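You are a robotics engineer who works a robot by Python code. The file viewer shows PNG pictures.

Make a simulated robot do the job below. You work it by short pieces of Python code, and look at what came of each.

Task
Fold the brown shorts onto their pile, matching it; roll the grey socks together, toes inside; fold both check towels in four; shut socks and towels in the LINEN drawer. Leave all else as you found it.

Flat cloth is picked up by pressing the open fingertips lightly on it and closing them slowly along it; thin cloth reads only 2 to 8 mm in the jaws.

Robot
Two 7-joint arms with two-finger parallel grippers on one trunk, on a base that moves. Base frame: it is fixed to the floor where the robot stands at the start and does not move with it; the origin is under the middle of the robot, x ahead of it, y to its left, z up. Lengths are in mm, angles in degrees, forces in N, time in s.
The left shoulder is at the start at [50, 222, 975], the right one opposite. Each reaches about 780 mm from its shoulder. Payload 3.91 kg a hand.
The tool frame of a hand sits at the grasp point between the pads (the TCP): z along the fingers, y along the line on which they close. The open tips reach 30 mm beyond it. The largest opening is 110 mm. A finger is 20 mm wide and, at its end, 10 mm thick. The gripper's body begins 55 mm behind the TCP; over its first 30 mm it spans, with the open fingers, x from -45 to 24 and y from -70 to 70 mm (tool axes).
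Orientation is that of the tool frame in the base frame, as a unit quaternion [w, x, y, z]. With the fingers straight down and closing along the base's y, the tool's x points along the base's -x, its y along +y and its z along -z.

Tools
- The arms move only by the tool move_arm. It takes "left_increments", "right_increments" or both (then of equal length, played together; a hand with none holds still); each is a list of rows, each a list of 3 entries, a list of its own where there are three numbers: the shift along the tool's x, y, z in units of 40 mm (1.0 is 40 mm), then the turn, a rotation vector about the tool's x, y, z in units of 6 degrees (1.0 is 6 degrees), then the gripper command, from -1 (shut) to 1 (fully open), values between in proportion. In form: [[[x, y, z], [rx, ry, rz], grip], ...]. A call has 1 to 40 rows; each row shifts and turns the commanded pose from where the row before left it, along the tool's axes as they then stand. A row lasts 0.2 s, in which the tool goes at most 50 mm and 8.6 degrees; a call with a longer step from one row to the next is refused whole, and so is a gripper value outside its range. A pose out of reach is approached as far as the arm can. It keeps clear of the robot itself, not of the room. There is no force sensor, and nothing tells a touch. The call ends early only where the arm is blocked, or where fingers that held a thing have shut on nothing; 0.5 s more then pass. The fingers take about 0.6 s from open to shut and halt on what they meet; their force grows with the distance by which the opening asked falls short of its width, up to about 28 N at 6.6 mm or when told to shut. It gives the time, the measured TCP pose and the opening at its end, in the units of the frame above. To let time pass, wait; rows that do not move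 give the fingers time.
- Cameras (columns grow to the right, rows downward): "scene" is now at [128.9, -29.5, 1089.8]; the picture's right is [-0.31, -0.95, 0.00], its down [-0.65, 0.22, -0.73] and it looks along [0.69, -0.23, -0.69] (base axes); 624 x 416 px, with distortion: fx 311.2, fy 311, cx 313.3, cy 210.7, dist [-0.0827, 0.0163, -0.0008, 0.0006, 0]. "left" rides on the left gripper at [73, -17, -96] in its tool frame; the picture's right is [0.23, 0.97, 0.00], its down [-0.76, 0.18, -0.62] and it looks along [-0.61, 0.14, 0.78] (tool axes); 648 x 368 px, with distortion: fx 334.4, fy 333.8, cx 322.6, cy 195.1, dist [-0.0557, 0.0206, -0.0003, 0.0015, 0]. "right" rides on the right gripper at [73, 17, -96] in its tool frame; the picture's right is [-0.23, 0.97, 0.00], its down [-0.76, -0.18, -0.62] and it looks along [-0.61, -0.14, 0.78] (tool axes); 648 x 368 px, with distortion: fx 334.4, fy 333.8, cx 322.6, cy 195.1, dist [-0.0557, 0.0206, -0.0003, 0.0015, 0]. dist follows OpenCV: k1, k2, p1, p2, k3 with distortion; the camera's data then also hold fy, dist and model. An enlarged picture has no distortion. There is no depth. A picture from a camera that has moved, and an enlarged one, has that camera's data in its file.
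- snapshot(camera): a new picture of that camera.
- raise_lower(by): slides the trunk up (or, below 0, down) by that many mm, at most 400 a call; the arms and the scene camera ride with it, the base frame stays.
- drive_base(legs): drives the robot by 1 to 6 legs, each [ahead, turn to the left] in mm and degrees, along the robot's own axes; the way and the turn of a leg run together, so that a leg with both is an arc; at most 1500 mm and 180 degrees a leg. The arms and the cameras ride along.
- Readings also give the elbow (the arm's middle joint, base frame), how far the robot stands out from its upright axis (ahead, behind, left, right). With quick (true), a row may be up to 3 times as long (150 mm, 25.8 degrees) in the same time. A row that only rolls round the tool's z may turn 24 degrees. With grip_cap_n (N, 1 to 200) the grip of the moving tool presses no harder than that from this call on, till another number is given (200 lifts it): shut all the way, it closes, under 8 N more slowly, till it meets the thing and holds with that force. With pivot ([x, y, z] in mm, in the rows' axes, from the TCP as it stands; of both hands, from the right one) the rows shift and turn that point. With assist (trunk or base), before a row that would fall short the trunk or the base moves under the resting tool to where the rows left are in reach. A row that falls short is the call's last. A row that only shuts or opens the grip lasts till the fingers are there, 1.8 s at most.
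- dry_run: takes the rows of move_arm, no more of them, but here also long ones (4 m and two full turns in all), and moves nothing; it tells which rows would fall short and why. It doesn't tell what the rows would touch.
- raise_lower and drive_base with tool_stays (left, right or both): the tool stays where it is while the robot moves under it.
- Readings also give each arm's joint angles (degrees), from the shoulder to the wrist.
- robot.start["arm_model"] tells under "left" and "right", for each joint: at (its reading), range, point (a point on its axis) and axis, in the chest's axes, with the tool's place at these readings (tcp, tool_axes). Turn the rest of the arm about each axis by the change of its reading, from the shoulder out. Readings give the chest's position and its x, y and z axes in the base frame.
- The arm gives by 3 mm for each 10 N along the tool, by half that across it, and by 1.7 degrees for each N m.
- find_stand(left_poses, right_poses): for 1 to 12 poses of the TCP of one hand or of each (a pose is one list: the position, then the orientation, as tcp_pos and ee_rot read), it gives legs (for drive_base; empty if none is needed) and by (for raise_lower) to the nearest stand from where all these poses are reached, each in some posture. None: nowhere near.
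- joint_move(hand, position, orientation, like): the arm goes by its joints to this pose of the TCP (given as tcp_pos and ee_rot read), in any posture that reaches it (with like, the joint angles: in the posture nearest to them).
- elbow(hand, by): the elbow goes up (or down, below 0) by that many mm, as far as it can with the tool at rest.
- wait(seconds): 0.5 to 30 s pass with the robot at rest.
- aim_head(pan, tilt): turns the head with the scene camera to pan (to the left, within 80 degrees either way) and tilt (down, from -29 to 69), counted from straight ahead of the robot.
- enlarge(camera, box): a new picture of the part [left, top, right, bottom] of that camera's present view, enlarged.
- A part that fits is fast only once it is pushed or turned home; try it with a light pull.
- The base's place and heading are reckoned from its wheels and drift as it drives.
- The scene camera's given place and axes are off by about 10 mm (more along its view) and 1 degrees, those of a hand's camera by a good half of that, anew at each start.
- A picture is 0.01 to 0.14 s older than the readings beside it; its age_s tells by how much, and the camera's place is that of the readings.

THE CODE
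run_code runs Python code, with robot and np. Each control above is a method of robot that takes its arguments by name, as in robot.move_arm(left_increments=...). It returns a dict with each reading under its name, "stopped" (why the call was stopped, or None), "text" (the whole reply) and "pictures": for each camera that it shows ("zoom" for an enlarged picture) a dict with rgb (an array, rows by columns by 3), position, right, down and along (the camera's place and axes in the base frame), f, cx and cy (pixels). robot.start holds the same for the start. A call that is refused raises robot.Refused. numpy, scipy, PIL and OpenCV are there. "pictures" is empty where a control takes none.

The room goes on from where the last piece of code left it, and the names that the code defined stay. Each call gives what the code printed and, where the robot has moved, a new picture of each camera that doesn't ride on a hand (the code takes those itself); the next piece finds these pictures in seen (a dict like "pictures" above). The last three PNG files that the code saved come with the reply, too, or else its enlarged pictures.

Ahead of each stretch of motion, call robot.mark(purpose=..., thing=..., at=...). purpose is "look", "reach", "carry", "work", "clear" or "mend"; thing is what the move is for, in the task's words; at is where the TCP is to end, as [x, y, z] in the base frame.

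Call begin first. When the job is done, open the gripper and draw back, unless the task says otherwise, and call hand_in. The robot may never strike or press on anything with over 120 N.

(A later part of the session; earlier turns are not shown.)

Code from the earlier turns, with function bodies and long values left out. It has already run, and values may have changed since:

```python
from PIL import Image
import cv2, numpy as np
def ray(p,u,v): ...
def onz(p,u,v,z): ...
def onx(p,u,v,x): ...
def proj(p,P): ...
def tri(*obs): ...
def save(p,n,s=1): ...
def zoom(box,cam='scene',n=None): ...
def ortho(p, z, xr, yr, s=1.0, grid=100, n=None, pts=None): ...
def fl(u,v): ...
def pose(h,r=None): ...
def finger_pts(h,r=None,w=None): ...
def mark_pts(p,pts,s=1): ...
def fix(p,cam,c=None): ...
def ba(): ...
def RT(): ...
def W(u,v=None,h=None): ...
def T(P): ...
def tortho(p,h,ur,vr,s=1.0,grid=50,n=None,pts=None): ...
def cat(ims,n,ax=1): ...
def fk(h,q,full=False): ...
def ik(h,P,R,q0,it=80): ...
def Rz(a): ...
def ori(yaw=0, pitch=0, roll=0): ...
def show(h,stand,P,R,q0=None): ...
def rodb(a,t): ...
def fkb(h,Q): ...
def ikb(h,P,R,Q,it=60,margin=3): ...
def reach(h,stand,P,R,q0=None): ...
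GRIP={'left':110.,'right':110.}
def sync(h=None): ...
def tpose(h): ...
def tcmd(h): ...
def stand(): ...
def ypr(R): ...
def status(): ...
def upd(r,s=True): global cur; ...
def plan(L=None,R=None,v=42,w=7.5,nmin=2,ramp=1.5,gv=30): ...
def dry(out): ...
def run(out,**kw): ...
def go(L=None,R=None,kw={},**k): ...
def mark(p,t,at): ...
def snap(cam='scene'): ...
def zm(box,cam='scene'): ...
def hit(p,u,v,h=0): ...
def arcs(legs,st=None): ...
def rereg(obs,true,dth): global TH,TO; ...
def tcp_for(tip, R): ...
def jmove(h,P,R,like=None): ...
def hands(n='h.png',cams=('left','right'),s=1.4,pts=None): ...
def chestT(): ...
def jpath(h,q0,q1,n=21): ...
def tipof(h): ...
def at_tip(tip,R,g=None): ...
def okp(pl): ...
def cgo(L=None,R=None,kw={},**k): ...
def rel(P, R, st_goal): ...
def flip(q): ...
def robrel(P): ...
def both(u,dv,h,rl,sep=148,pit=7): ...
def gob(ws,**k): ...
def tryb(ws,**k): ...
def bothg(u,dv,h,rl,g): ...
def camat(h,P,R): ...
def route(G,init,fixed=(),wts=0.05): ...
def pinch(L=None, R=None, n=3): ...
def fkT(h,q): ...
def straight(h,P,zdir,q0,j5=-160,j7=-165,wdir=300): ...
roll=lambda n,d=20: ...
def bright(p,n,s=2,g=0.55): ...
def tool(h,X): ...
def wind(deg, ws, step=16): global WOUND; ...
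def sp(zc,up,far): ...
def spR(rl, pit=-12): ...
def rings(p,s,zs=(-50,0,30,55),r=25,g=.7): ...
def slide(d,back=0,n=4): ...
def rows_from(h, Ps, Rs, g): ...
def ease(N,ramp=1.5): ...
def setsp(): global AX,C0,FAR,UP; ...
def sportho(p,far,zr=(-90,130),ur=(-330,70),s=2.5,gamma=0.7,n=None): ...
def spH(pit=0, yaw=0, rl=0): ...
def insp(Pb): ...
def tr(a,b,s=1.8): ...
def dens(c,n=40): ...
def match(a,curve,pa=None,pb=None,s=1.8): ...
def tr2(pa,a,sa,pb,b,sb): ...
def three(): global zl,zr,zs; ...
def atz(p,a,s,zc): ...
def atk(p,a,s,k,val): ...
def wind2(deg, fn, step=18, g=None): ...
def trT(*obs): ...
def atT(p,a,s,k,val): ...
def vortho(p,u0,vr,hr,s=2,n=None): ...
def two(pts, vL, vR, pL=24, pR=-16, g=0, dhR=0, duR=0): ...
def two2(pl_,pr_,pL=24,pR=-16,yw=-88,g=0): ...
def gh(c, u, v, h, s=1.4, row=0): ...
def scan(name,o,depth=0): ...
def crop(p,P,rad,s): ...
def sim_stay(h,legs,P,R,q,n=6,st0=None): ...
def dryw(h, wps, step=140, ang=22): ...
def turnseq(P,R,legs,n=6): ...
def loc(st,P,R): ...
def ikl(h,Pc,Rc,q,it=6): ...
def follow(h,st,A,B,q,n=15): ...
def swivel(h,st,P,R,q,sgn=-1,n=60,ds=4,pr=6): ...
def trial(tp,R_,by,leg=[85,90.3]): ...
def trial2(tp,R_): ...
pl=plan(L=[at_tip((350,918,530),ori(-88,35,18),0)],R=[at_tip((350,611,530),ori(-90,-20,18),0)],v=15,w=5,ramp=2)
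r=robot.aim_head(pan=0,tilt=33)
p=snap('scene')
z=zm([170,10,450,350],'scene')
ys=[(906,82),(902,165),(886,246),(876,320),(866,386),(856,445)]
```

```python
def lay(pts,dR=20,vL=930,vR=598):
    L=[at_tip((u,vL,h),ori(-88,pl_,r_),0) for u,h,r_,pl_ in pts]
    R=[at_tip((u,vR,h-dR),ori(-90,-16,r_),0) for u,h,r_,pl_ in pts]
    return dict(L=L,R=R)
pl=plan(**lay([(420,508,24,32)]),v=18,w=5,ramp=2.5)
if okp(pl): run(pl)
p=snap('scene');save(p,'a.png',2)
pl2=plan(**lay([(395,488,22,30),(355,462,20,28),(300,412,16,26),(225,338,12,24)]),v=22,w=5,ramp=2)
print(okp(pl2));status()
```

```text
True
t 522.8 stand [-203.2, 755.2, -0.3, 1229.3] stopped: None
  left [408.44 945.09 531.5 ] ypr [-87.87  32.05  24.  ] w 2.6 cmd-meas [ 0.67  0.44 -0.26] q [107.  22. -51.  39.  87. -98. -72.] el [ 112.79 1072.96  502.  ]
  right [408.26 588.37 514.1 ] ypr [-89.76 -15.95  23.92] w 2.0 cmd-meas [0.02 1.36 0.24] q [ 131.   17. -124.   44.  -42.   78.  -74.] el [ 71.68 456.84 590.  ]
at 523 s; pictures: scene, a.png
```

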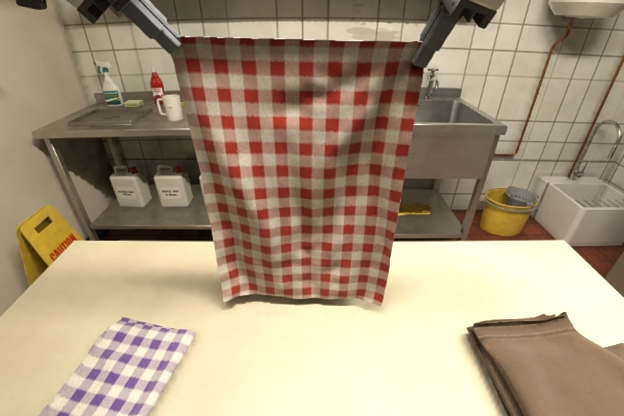

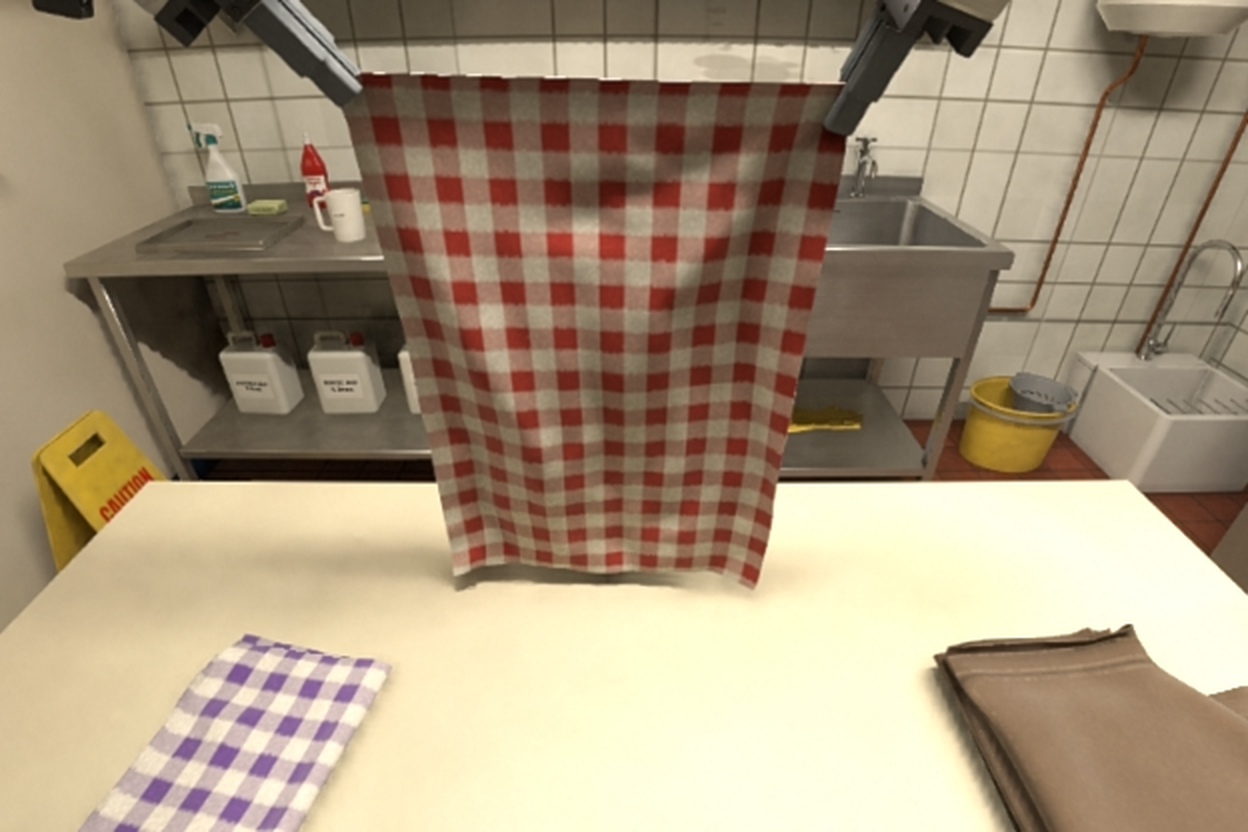

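```python
mark('work','red check towel',(150,765,270))
pl2=plan(**lay([(402,497,23,31),(372,485,22,30),(338,461,20,28),(288,411,16,26),(222,343,12,24)],dR=16,vR=601),v=20,w=5,ramp=2)
if okp(pl2): run(pl2)
status()
p=snap('scene');save(p,'a.png',2)
ps=hands('b.png',['left','right'],1)
```

```text
t 527.0 stand [-203.2, 755.2, -0.3, 1229.6] stopped: None
  left [215.15 941.77 369.3 ] ypr [-87.89  23.93  11.95] w 2.6 cmd-meas [0.73 0.23 0.51] q [ 77.  55. -47. 113.  99. -96. -32.] el [  29.05 1210.26  382.  ]
  right [216.21 591.68 355.7 ] ypr [-90.06 -15.92  11.81] w 2.0 cmd-meas [-0.2   1.05 -0.49] q [ 140.   48. -126.  113.  -59.   62.  -38.] el [ -7.36 320.61 563.  ]
at 528 s; pictures: scene, a.png, b.png
```

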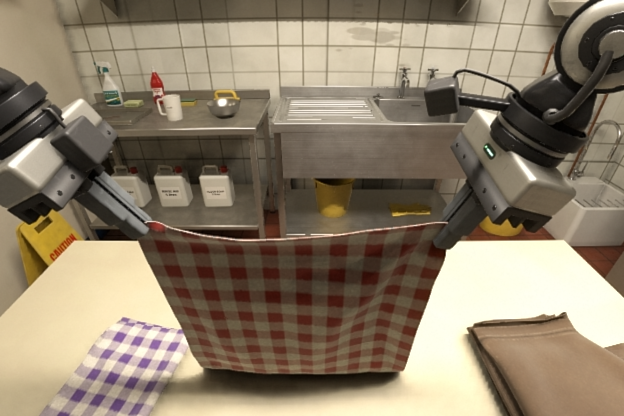

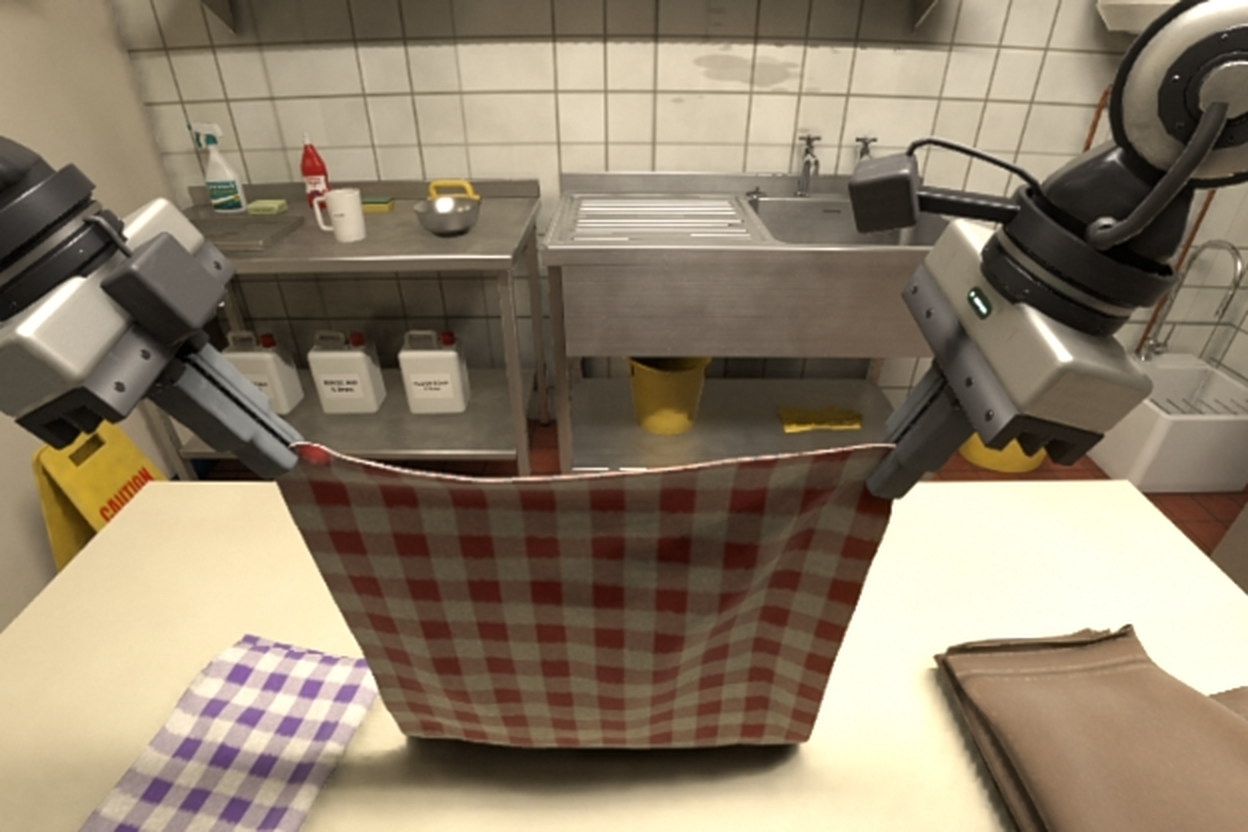

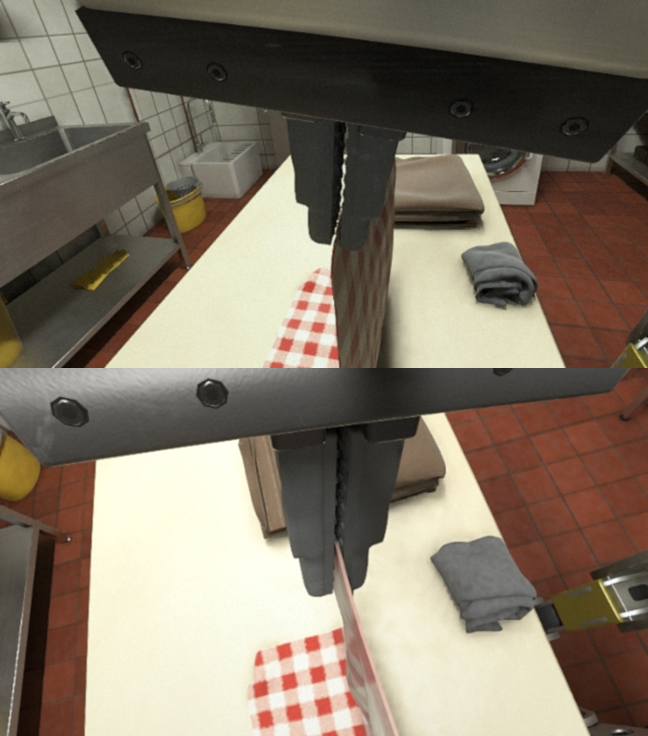

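```python
pr=snap('right');pl_=snap('left')
a=tortho(pr,2,(200,450),(520,800),2.2,20);b=tortho(pl_,2,(200,450),(520,800),2.2,20)
im=Image.new('RGB',(a.width*2,a.height));im.paste(b,(0,0));im.paste(a,(a.width,0));im.save('a.png')
z=zm([290,0,440,110],'right');save(z,'b.png',2)
z=zm([290,0,420,110],'left');save(z,'c.png',2)
```

```text
at 528 s; pictures: a.png, b.png, c.png
```

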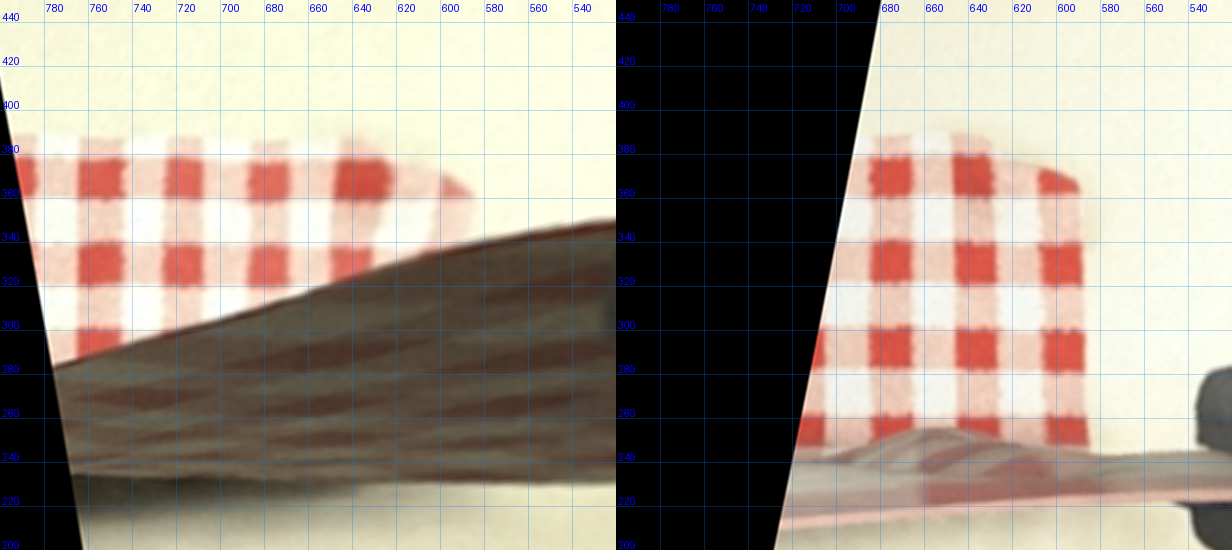

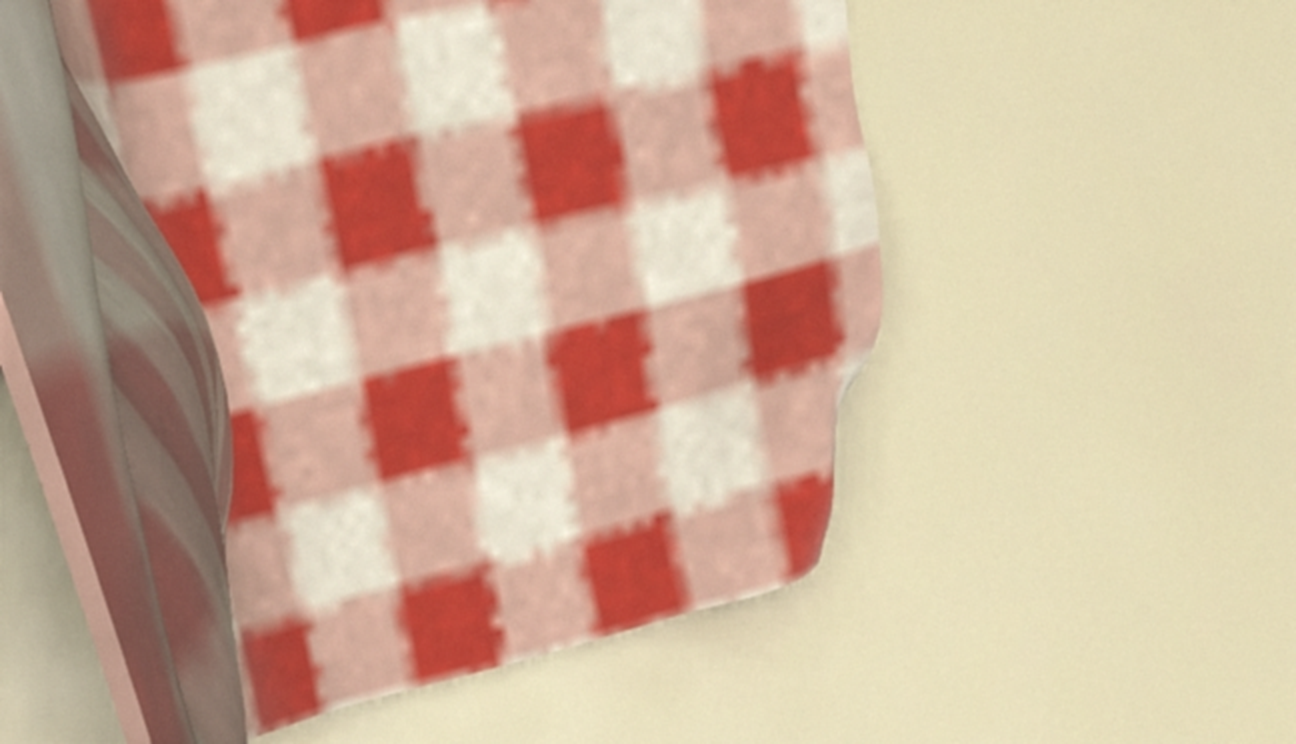

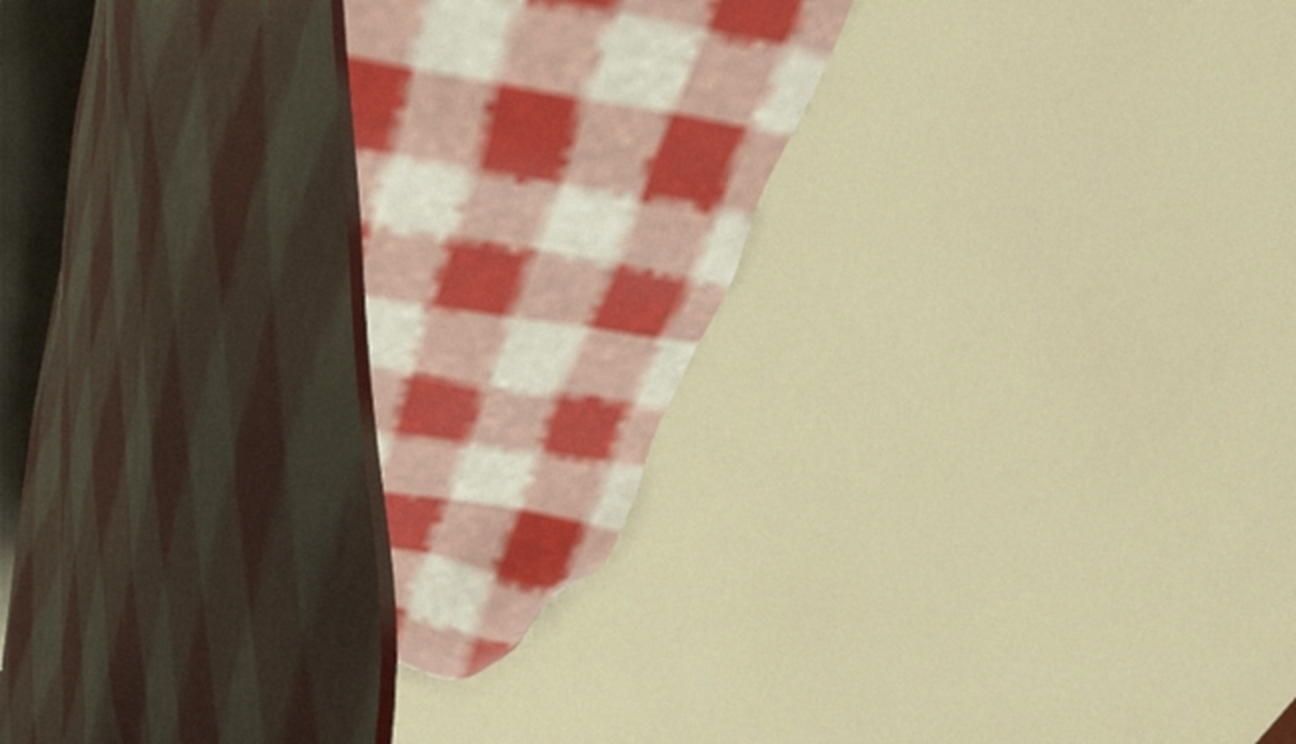

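```python
mark('work','red check towel',(380,765,40))
def lay2(pts,vL=932,vR=601):
    return dict(L=[at_tip((u,vL,h),ori(-88,24,r_),0) for u,h,r_,du,dh in pts],R=[at_tip((u-du,vR,h-dh),ori(-90,-16,r_),0) for u,h,r_,du,dh in pts])
pl=plan(**lay2([(172,293,8,0,16),(146,256,2,0,16),(168,224,-4,0,16),(230,161,-8,3,13),(305,86,-10,9,7)]),v=22,w=5,ramp=2)
if okp(pl): run(pl)
status()
r=robot.aim_head(pan=0,tilt=52);upd(r,False)
p=snap('scene');save(p,'a.png',2)
ps=hands('b.png',['left','right'],1)
tortho(p,3,(80,450),(500,1020),2,20,n='c.png')
```

```text
t 531.7 stand [-203.2, 755.2, -0.3, 1230.1] stopped: None
  left [308.75 943.95 113.  ] ypr [-87.87  23.8  -10.02] w 2.6 cmd-meas [ 0.58  0.41 -0.01] q [ 60.  36. -62.  68.  90. -87. -60.] el [  71.18 1134.54  294.  ]
  right [301.15 592.29 107.4 ] ypr [-89.88 -16.09  -9.9 ] w 2.0 cmd-meas [-0.14  0.44 -0.  ] q [  93.   29. -121.   70.  -56.   63.  -61.] el [114.55 399.55 413.  ]
at 533 s; pictures: scene, a.png, b.png, c.png
```

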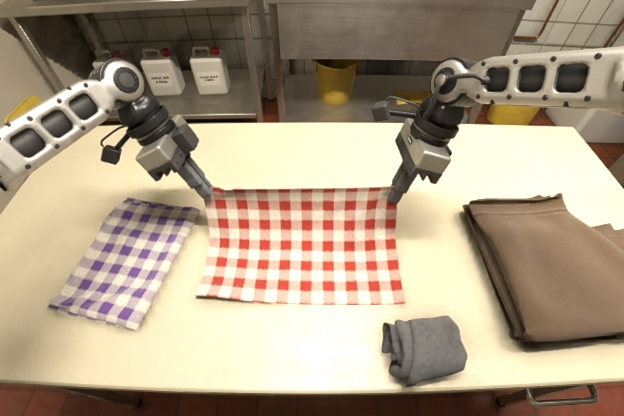

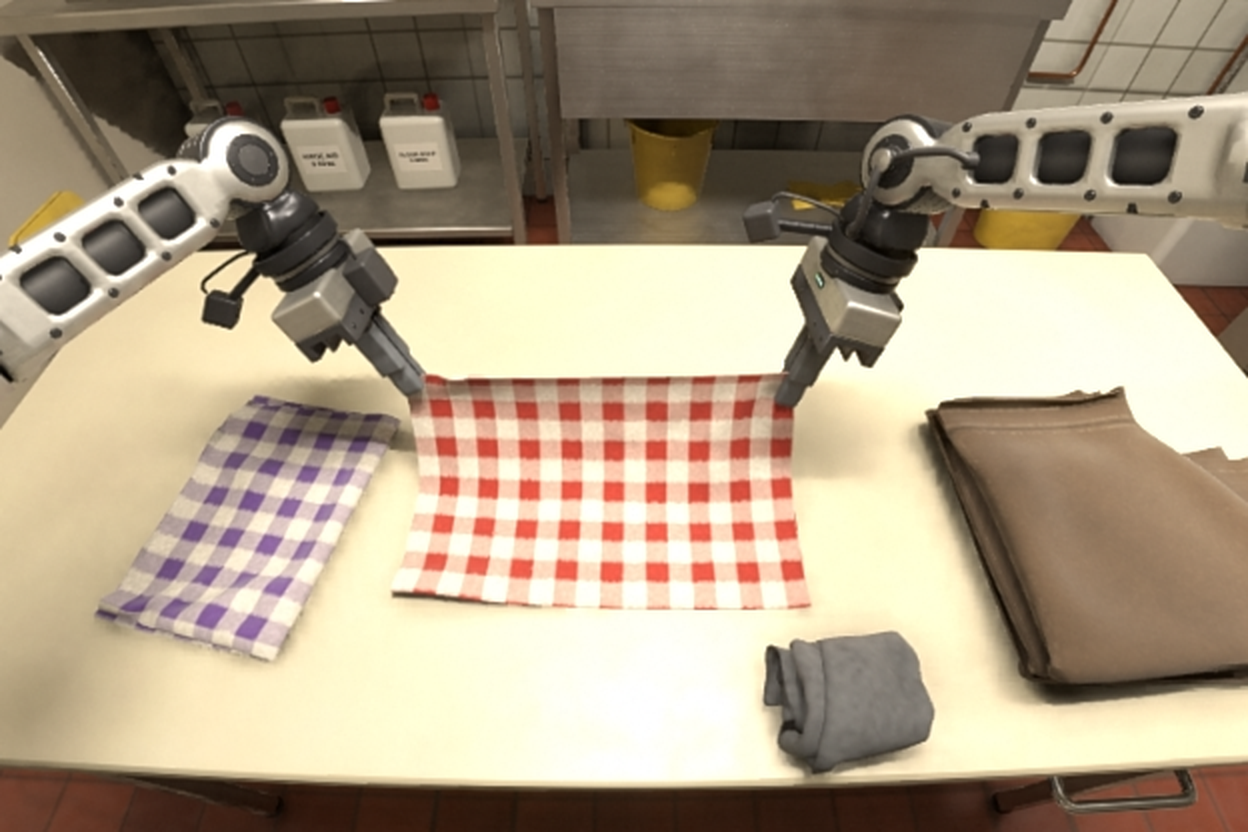

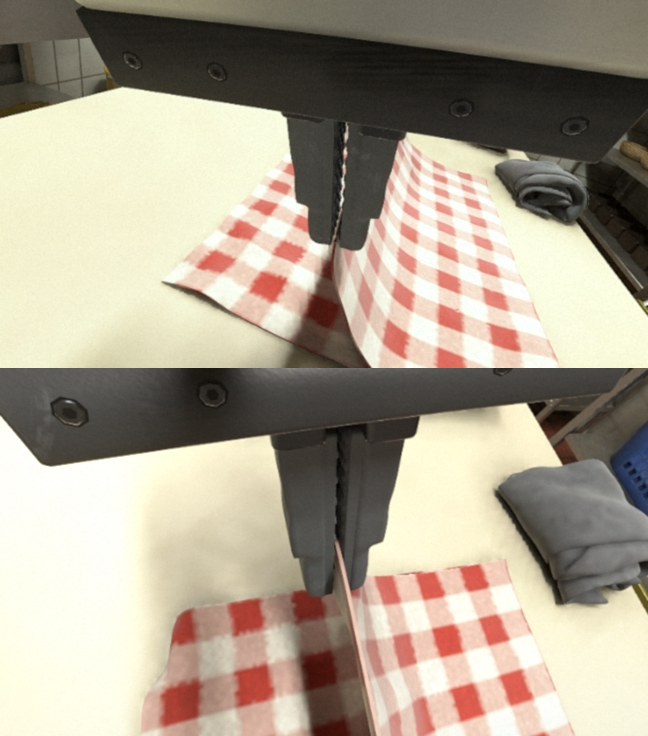

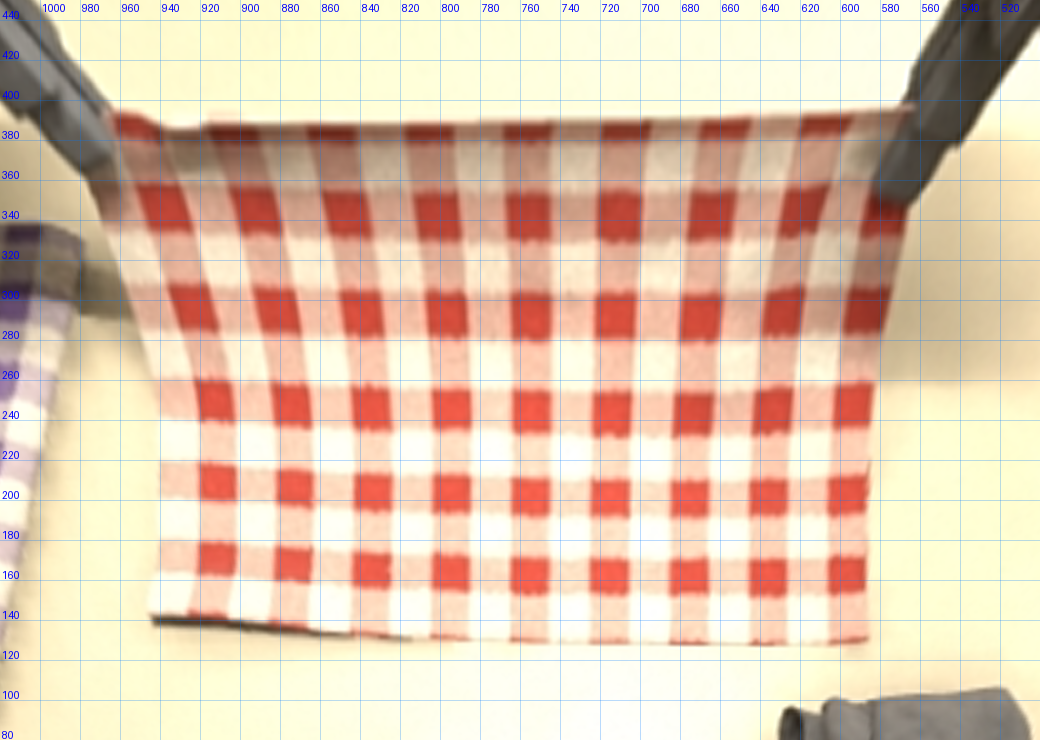

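```python
pr=snap('right');pl_=snap('left')
a=tortho(pr,3,(100,420),(540,740),3,20);b=tortho(pl_,3,(100,420),(790,990),3,20)
im=Image.new('RGB',(a.width*2,a.height));im.paste(b,(0,0));im.paste(a,(a.width,0));im.save('a.png')
```

```text
at 533 s; pictures: a.png
```

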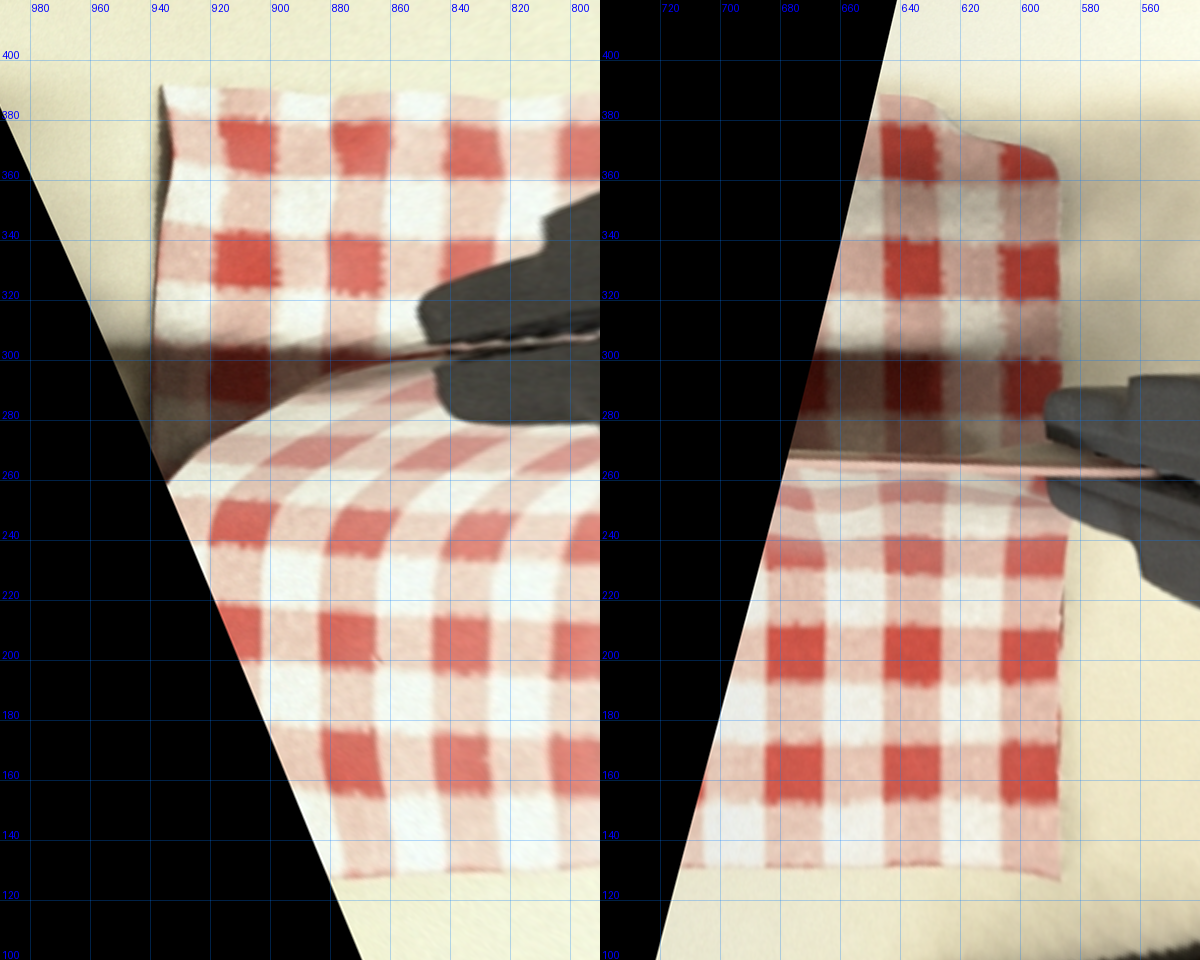

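```python
pl=plan(**lay2([(300,115,-12,7,7),(304,138,-14,4,8)]),v=14,w=5,ramp=1.5)
if okp(pl): run(pl)
def both(n='a.png',h=3):
    pr=snap('right');pl_=snap('left');p=snap('scene')
    a=tortho(pr,h,(100,420),(540,740),2.4,20);b=tortho(pl_,h,(100,420),(790,990),2.4,20)
    im=Image.new('RGB',(a.width*2,a.height));im.paste(b,(0,0));im.paste(a,(a.width,0));im.save(n)
    tortho(p,h,(80,450),(500,1020),2,20,n='c.png')
both();status()
```

```text
t 534.6 stand [-203.2, 755.2, -0.3, 1228.4] stopped: None
  left [309.6 944.3 164.4] ypr [-88.4   24.16 -14.16] w 2.6 cmd-meas [0.6  0.12 0.19] q [ 66.  36. -62.  67.  95. -95. -57.] el [  82.72 1132.56  316.  ]
  right [307.01 591.93 157.9 ] ypr [-89.82 -16.12 -14.03] w 2.0 cmd-meas [-0.03  0.8   0.08] q [  98.   28. -120.   67.  -50.   72.  -62.] el [115.45 405.81 434.  ]
at 535 s; pictures: scene, a.png, c.png
```

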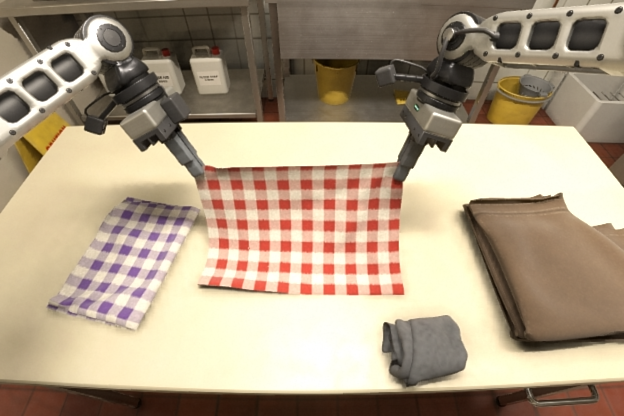

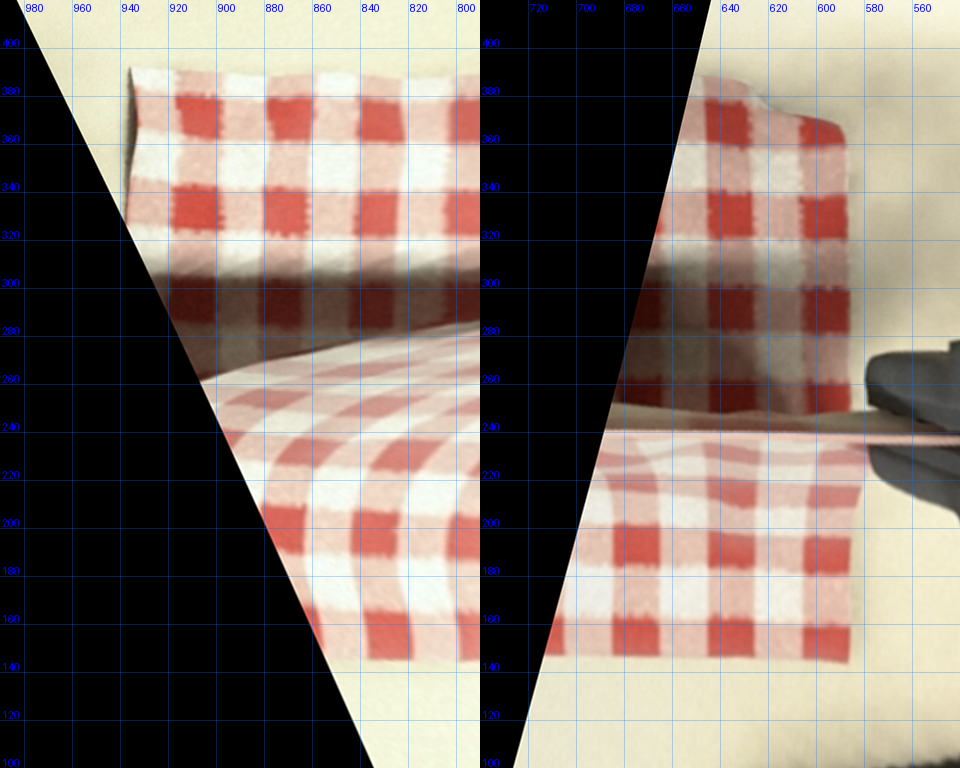

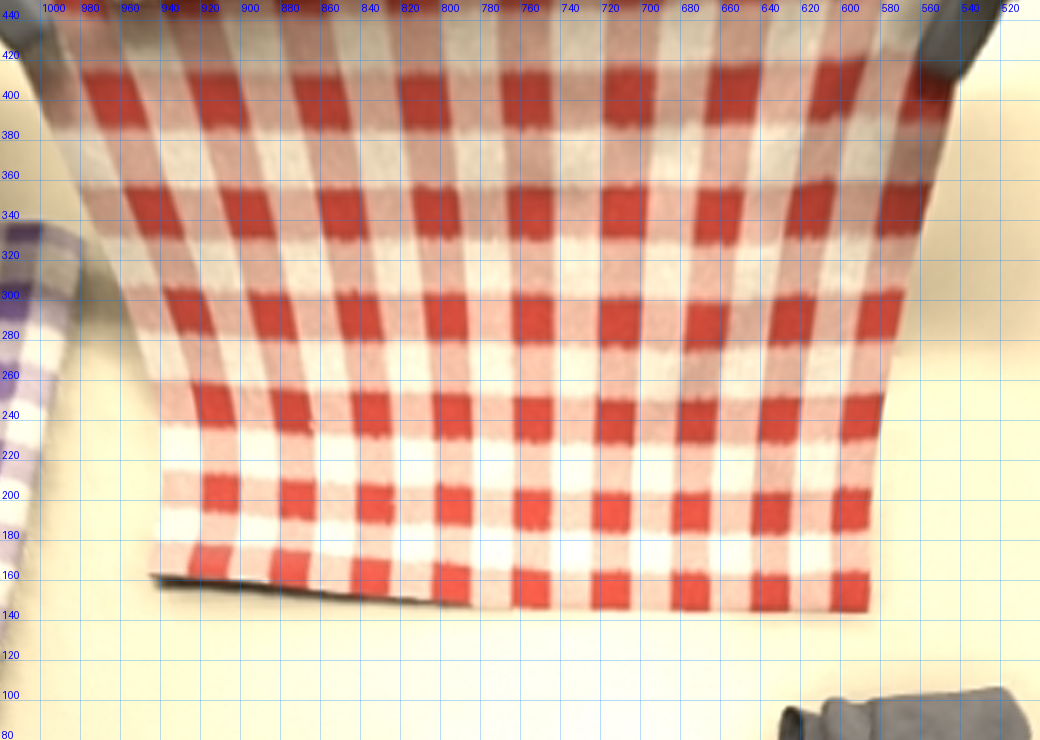

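```python
pl=plan(**lay2([(330,90,-13,8,7),(360,42,-12,14,4),(379,12,-10,19,0)],vL=930,vR=601),v=16,w=5,ramp=1.5)
if okp(pl): run(pl)
both();status()
ps=hands('b.png',['left','right'],1)
```

```text
DRY: left hand would fall short: row 10, 11 (row 10: the arm is stretched; short by 14.0 mm and 1.0 degrees; the last pose is in reach with the trunk moved by -50.0 mm; with assist the robot looks for a place from which the rows are in reach)
t 534.6 stand [-203.2, 755.2, -0.3, 1228.4] stopped: None
  left [309.6 944.3 164.4] ypr [-88.4   24.16 -14.16] w 2.6 cmd-meas [0.6  0.12 0.19] q [ 66.  36. -62.  67.  95. -95. -57.] el [  82.72 1132.56  316.  ]
  right [307.01 591.93 157.9 ] ypr [-89.82 -16.12 -14.03] w 2.0 cmd-meas [-0.03  0.8   0.08] q [  98.   28. -120.   67.  -50.   72.  -62.] el [115.45 405.81 434.  ]
at 535 s; pictures: scene, a.png, c.png, b.png
```

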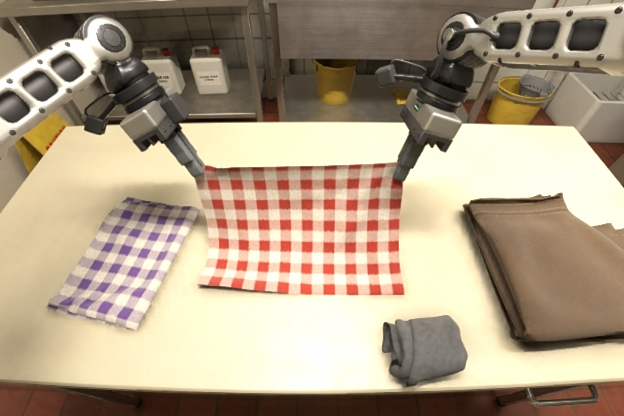

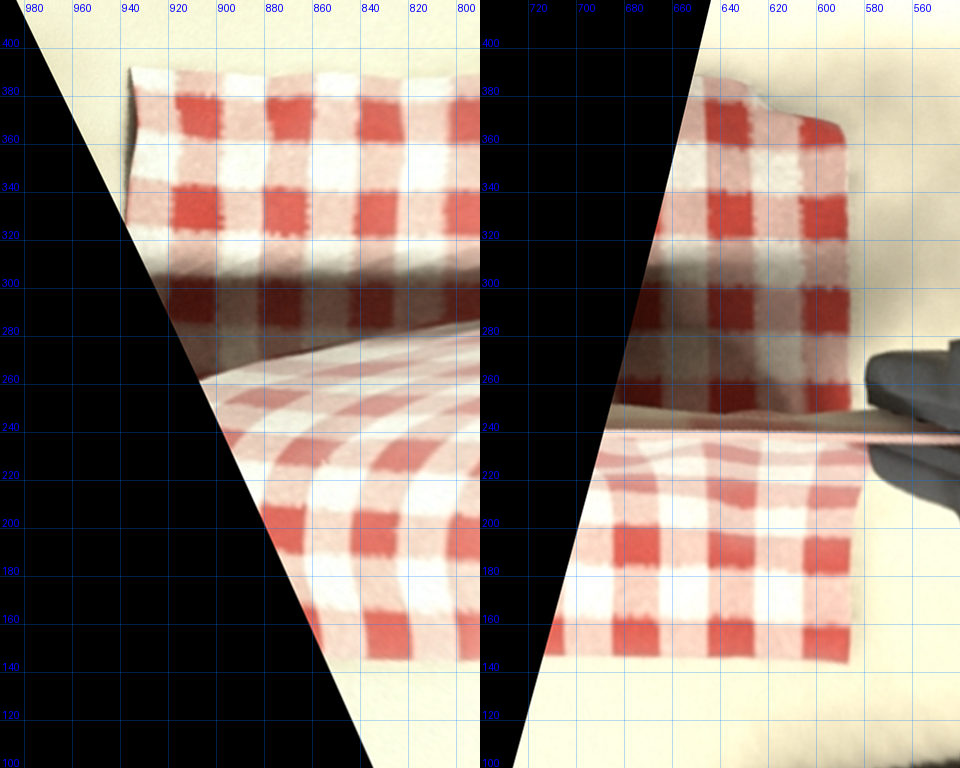

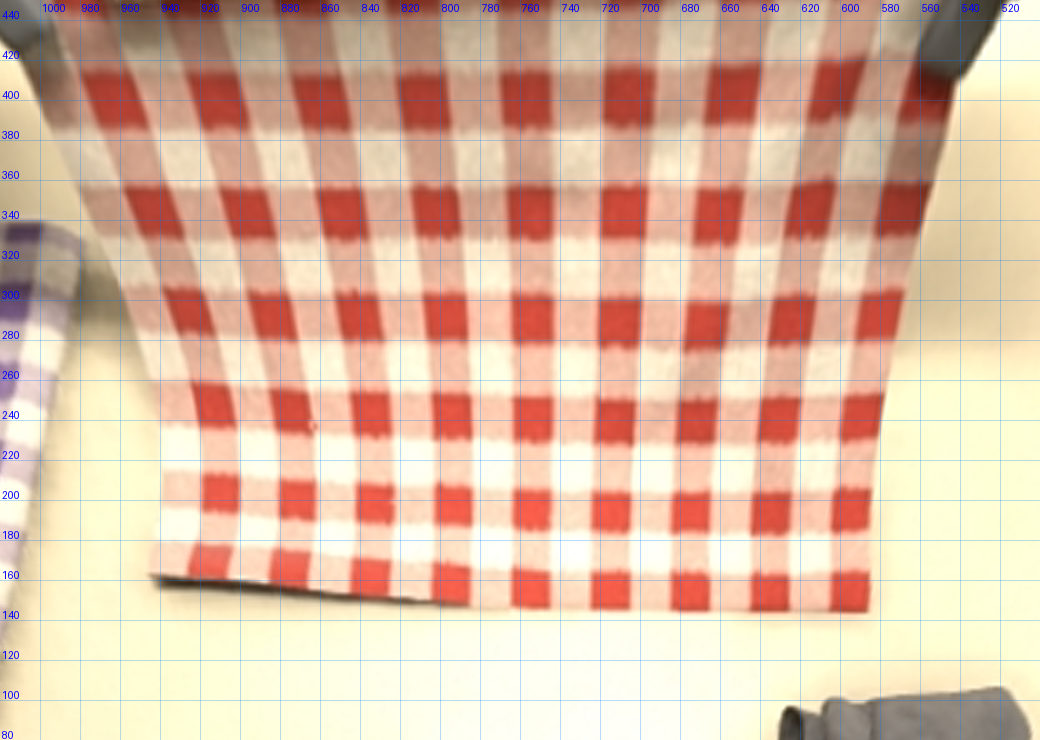

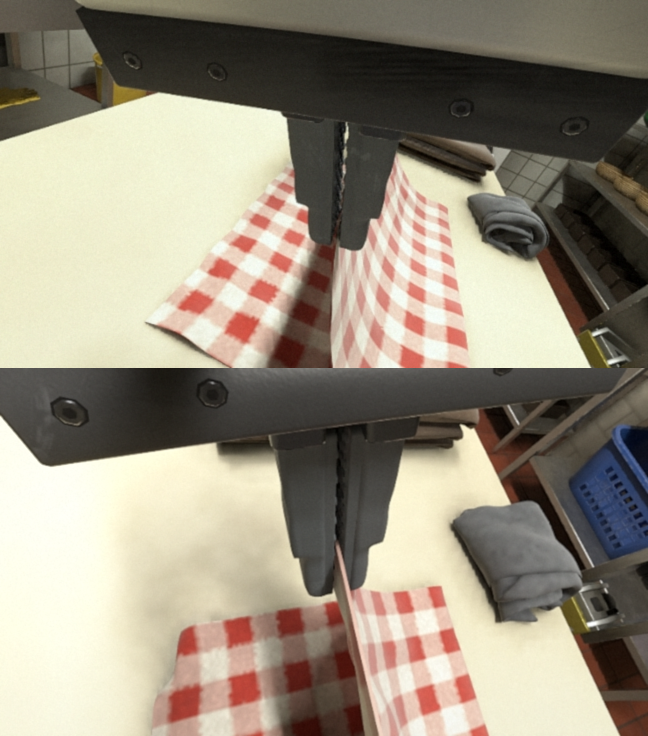

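```python
r=robot.raise_lower(by=-110,tool_stays='both');print(r['stopped']);upd(r,True);GRIP['left']=GRIP['right']=0;status()
pl=plan(**lay2([(330,90,-13,8,7),(360,42,-11,14,4),(379,12,-8,19,0)],vL=930,vR=601),v=16,w=5,ramp=1.5)
if okp(pl): run(pl)
both();status()
ps=hands('b.png',['left','right'],1)
```

```text
None
t 537.1 stand [-203.2, 755.2, -0.3, 1119.9] stopped: None
  left [309.58 944.4  165.6 ] ypr [-88.3   24.21 -14.08] w 2.6 cmd-meas [0. 0. 0.] q [  77.   36.  -59.   69.  100. -105.  -50.] el [  94.7  1133.71  254.  ]
  right [307.09 592.04 158.3 ] ypr [-89.82 -16.12 -14.03] w 2.0 cmd-meas [0. 0. 0.] q [ 109.   29. -118.   68.  -46.   83.  -58.] el [102.38 399.38 378.  ]
t 539.7 stand [-203.2, 755.2, -0.3, 1119.9] stopped: None
  left [382.15 942.67  38.7 ] ypr [-87.88  23.5   -7.94] w 2.6 cmd-meas [ 0.24 -0.35  0.44] q [ 72.  22. -63.  39.  89. -90. -73.] el [ 119.59 1069.11  222.  ]
  right [364.37 592.23  40.4 ] ypr [-90.05 -15.96  -8.02] w 2.0 cmd-meas [-0.36  0.5   0.16] q [  92.   20. -117.   49.  -52.   74.  -70.] el [131.23 442.19 303.  ]
at 540 s; pictures: scene, a.png, c.png, b.png
```

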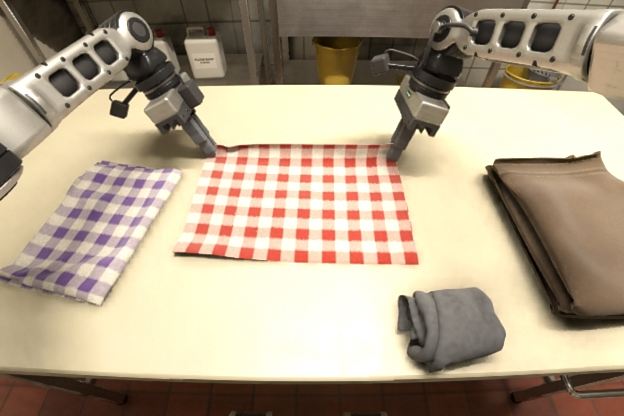

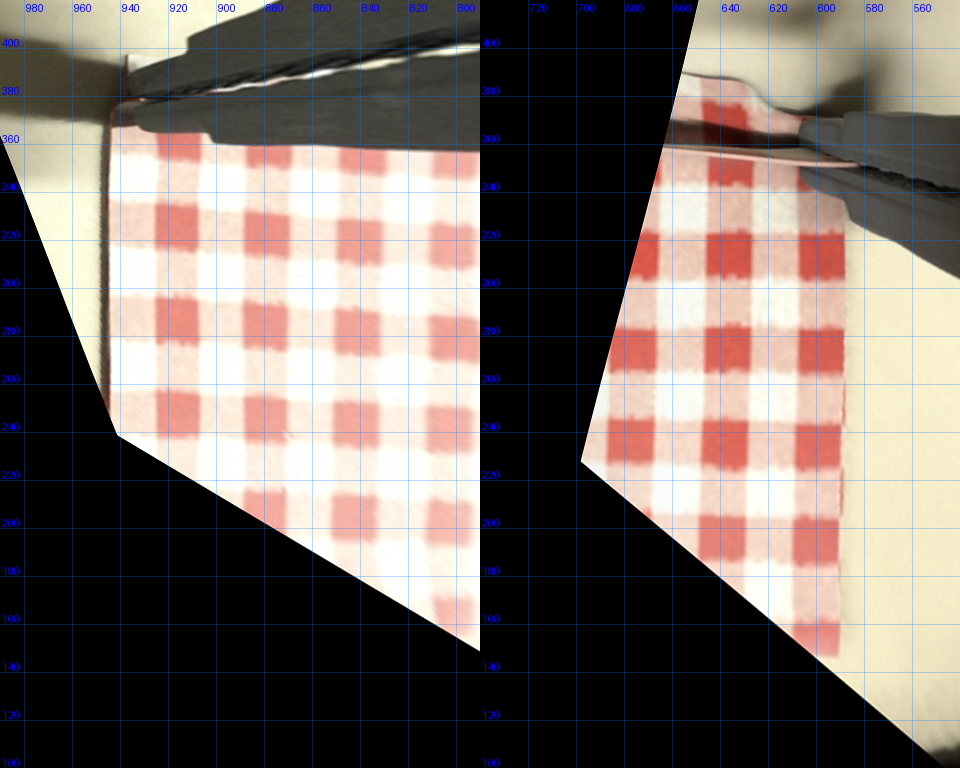

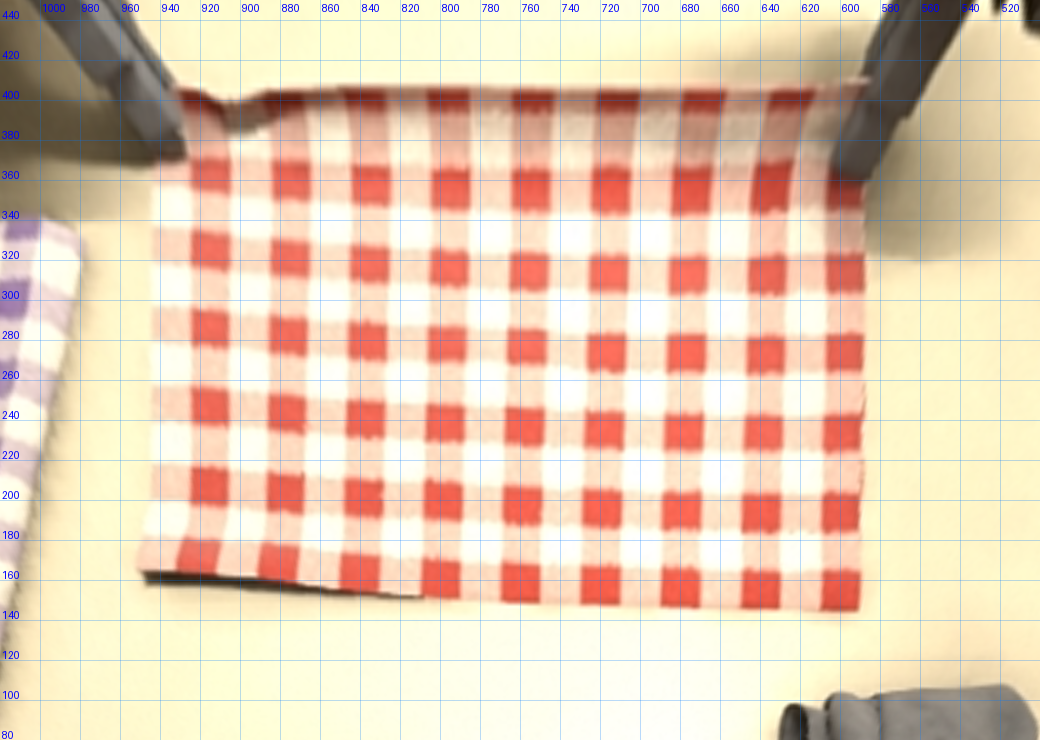

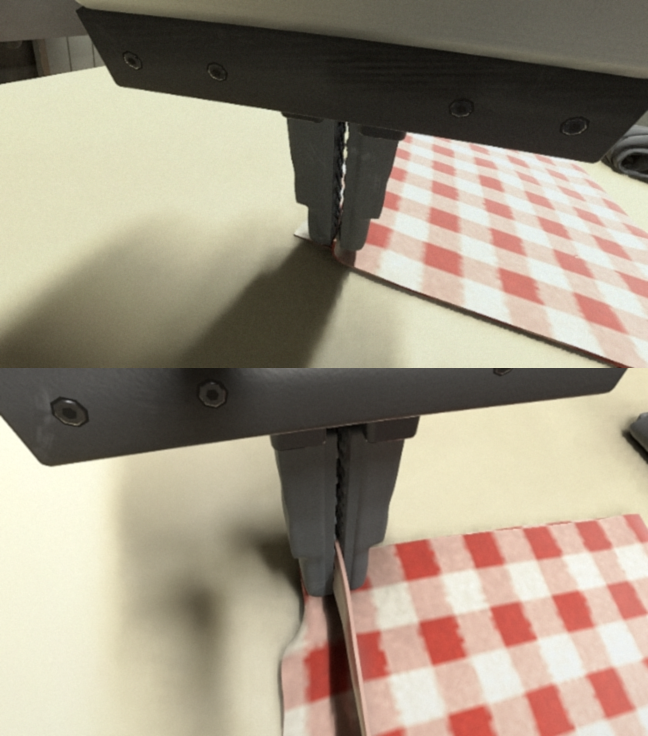

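```python
def ev(st,Ls,Rs):
    print(st);qL=np.array([72,22,-63,39,89,-90,-150.]);qR=np.array([92,20,-117,49,-52,74,-150.])
    for l,r_ in zip(Ls,Rs):
        qL=show('left',st,l[0],l[1],qL);qR=show('right',st,r_[0],r_[1],qR)
Ls=[at_tip((378,606,1),ori(180,-26,-3)),at_tip((383,765,165),ori(180,-20,0)),at_tip((388,925,14),ori(180,-15,10))]
Rs=[at_tip((157,608,1),ori(0,0,3)),at_tip((163,765,165),ori(0,5,0)),at_tip((170,928,14),ori(0,10,3))]
ev((-203,755,0,1120),Ls,Rs)
```

```text
(-203, 755, 0, 1120)
left [364.85 604.59  27.93] q [  80.  -20.  -99.   39.   62.  -68. -113.] err 22 3 sh [-153.  977.  300.] el [115. 857. 250.] wr [275. 623. 196.]
right [157.   606.43  30.96] q [  89.   46. -105.  120.  -98.   74. -105.] err 0 0 sh [-153.  533.  300.] el [ 67. 331. 291.] wr [157. 596. 221.]
left [372.74 765.   193.19] q [ 103.    8.  -98.   66.   88.  -79. -121.] err 0 0 sh [-153.  977.  300.] el [137. 998. 367.] wr [308. 765. 372.]
right [160.39 765.   194.89] q [ 119.   13. -104.  106.  -69.   77.  -93.] err 0 0 sh [-153.  533.  300.] el [106. 484. 440.] wr [144. 765. 384.]
left [380.24 930.03  42.54] q [  85.   35.  -97.   74.   86.  -62. -138.] err 0 0 sh [-153.  977.  300.] el [ 102. 1130.  276.] wr [331. 962. 223.]
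right [164.79 926.45  43.5 ] q [  86.  -16. -100.   77. -102.   78.  -85.] err 0 0 sh [-153.  533.  300.] el [128. 632. 277.] wr [132. 917. 230.]
at 540 s; pictures: none, as the robot has not moved
```

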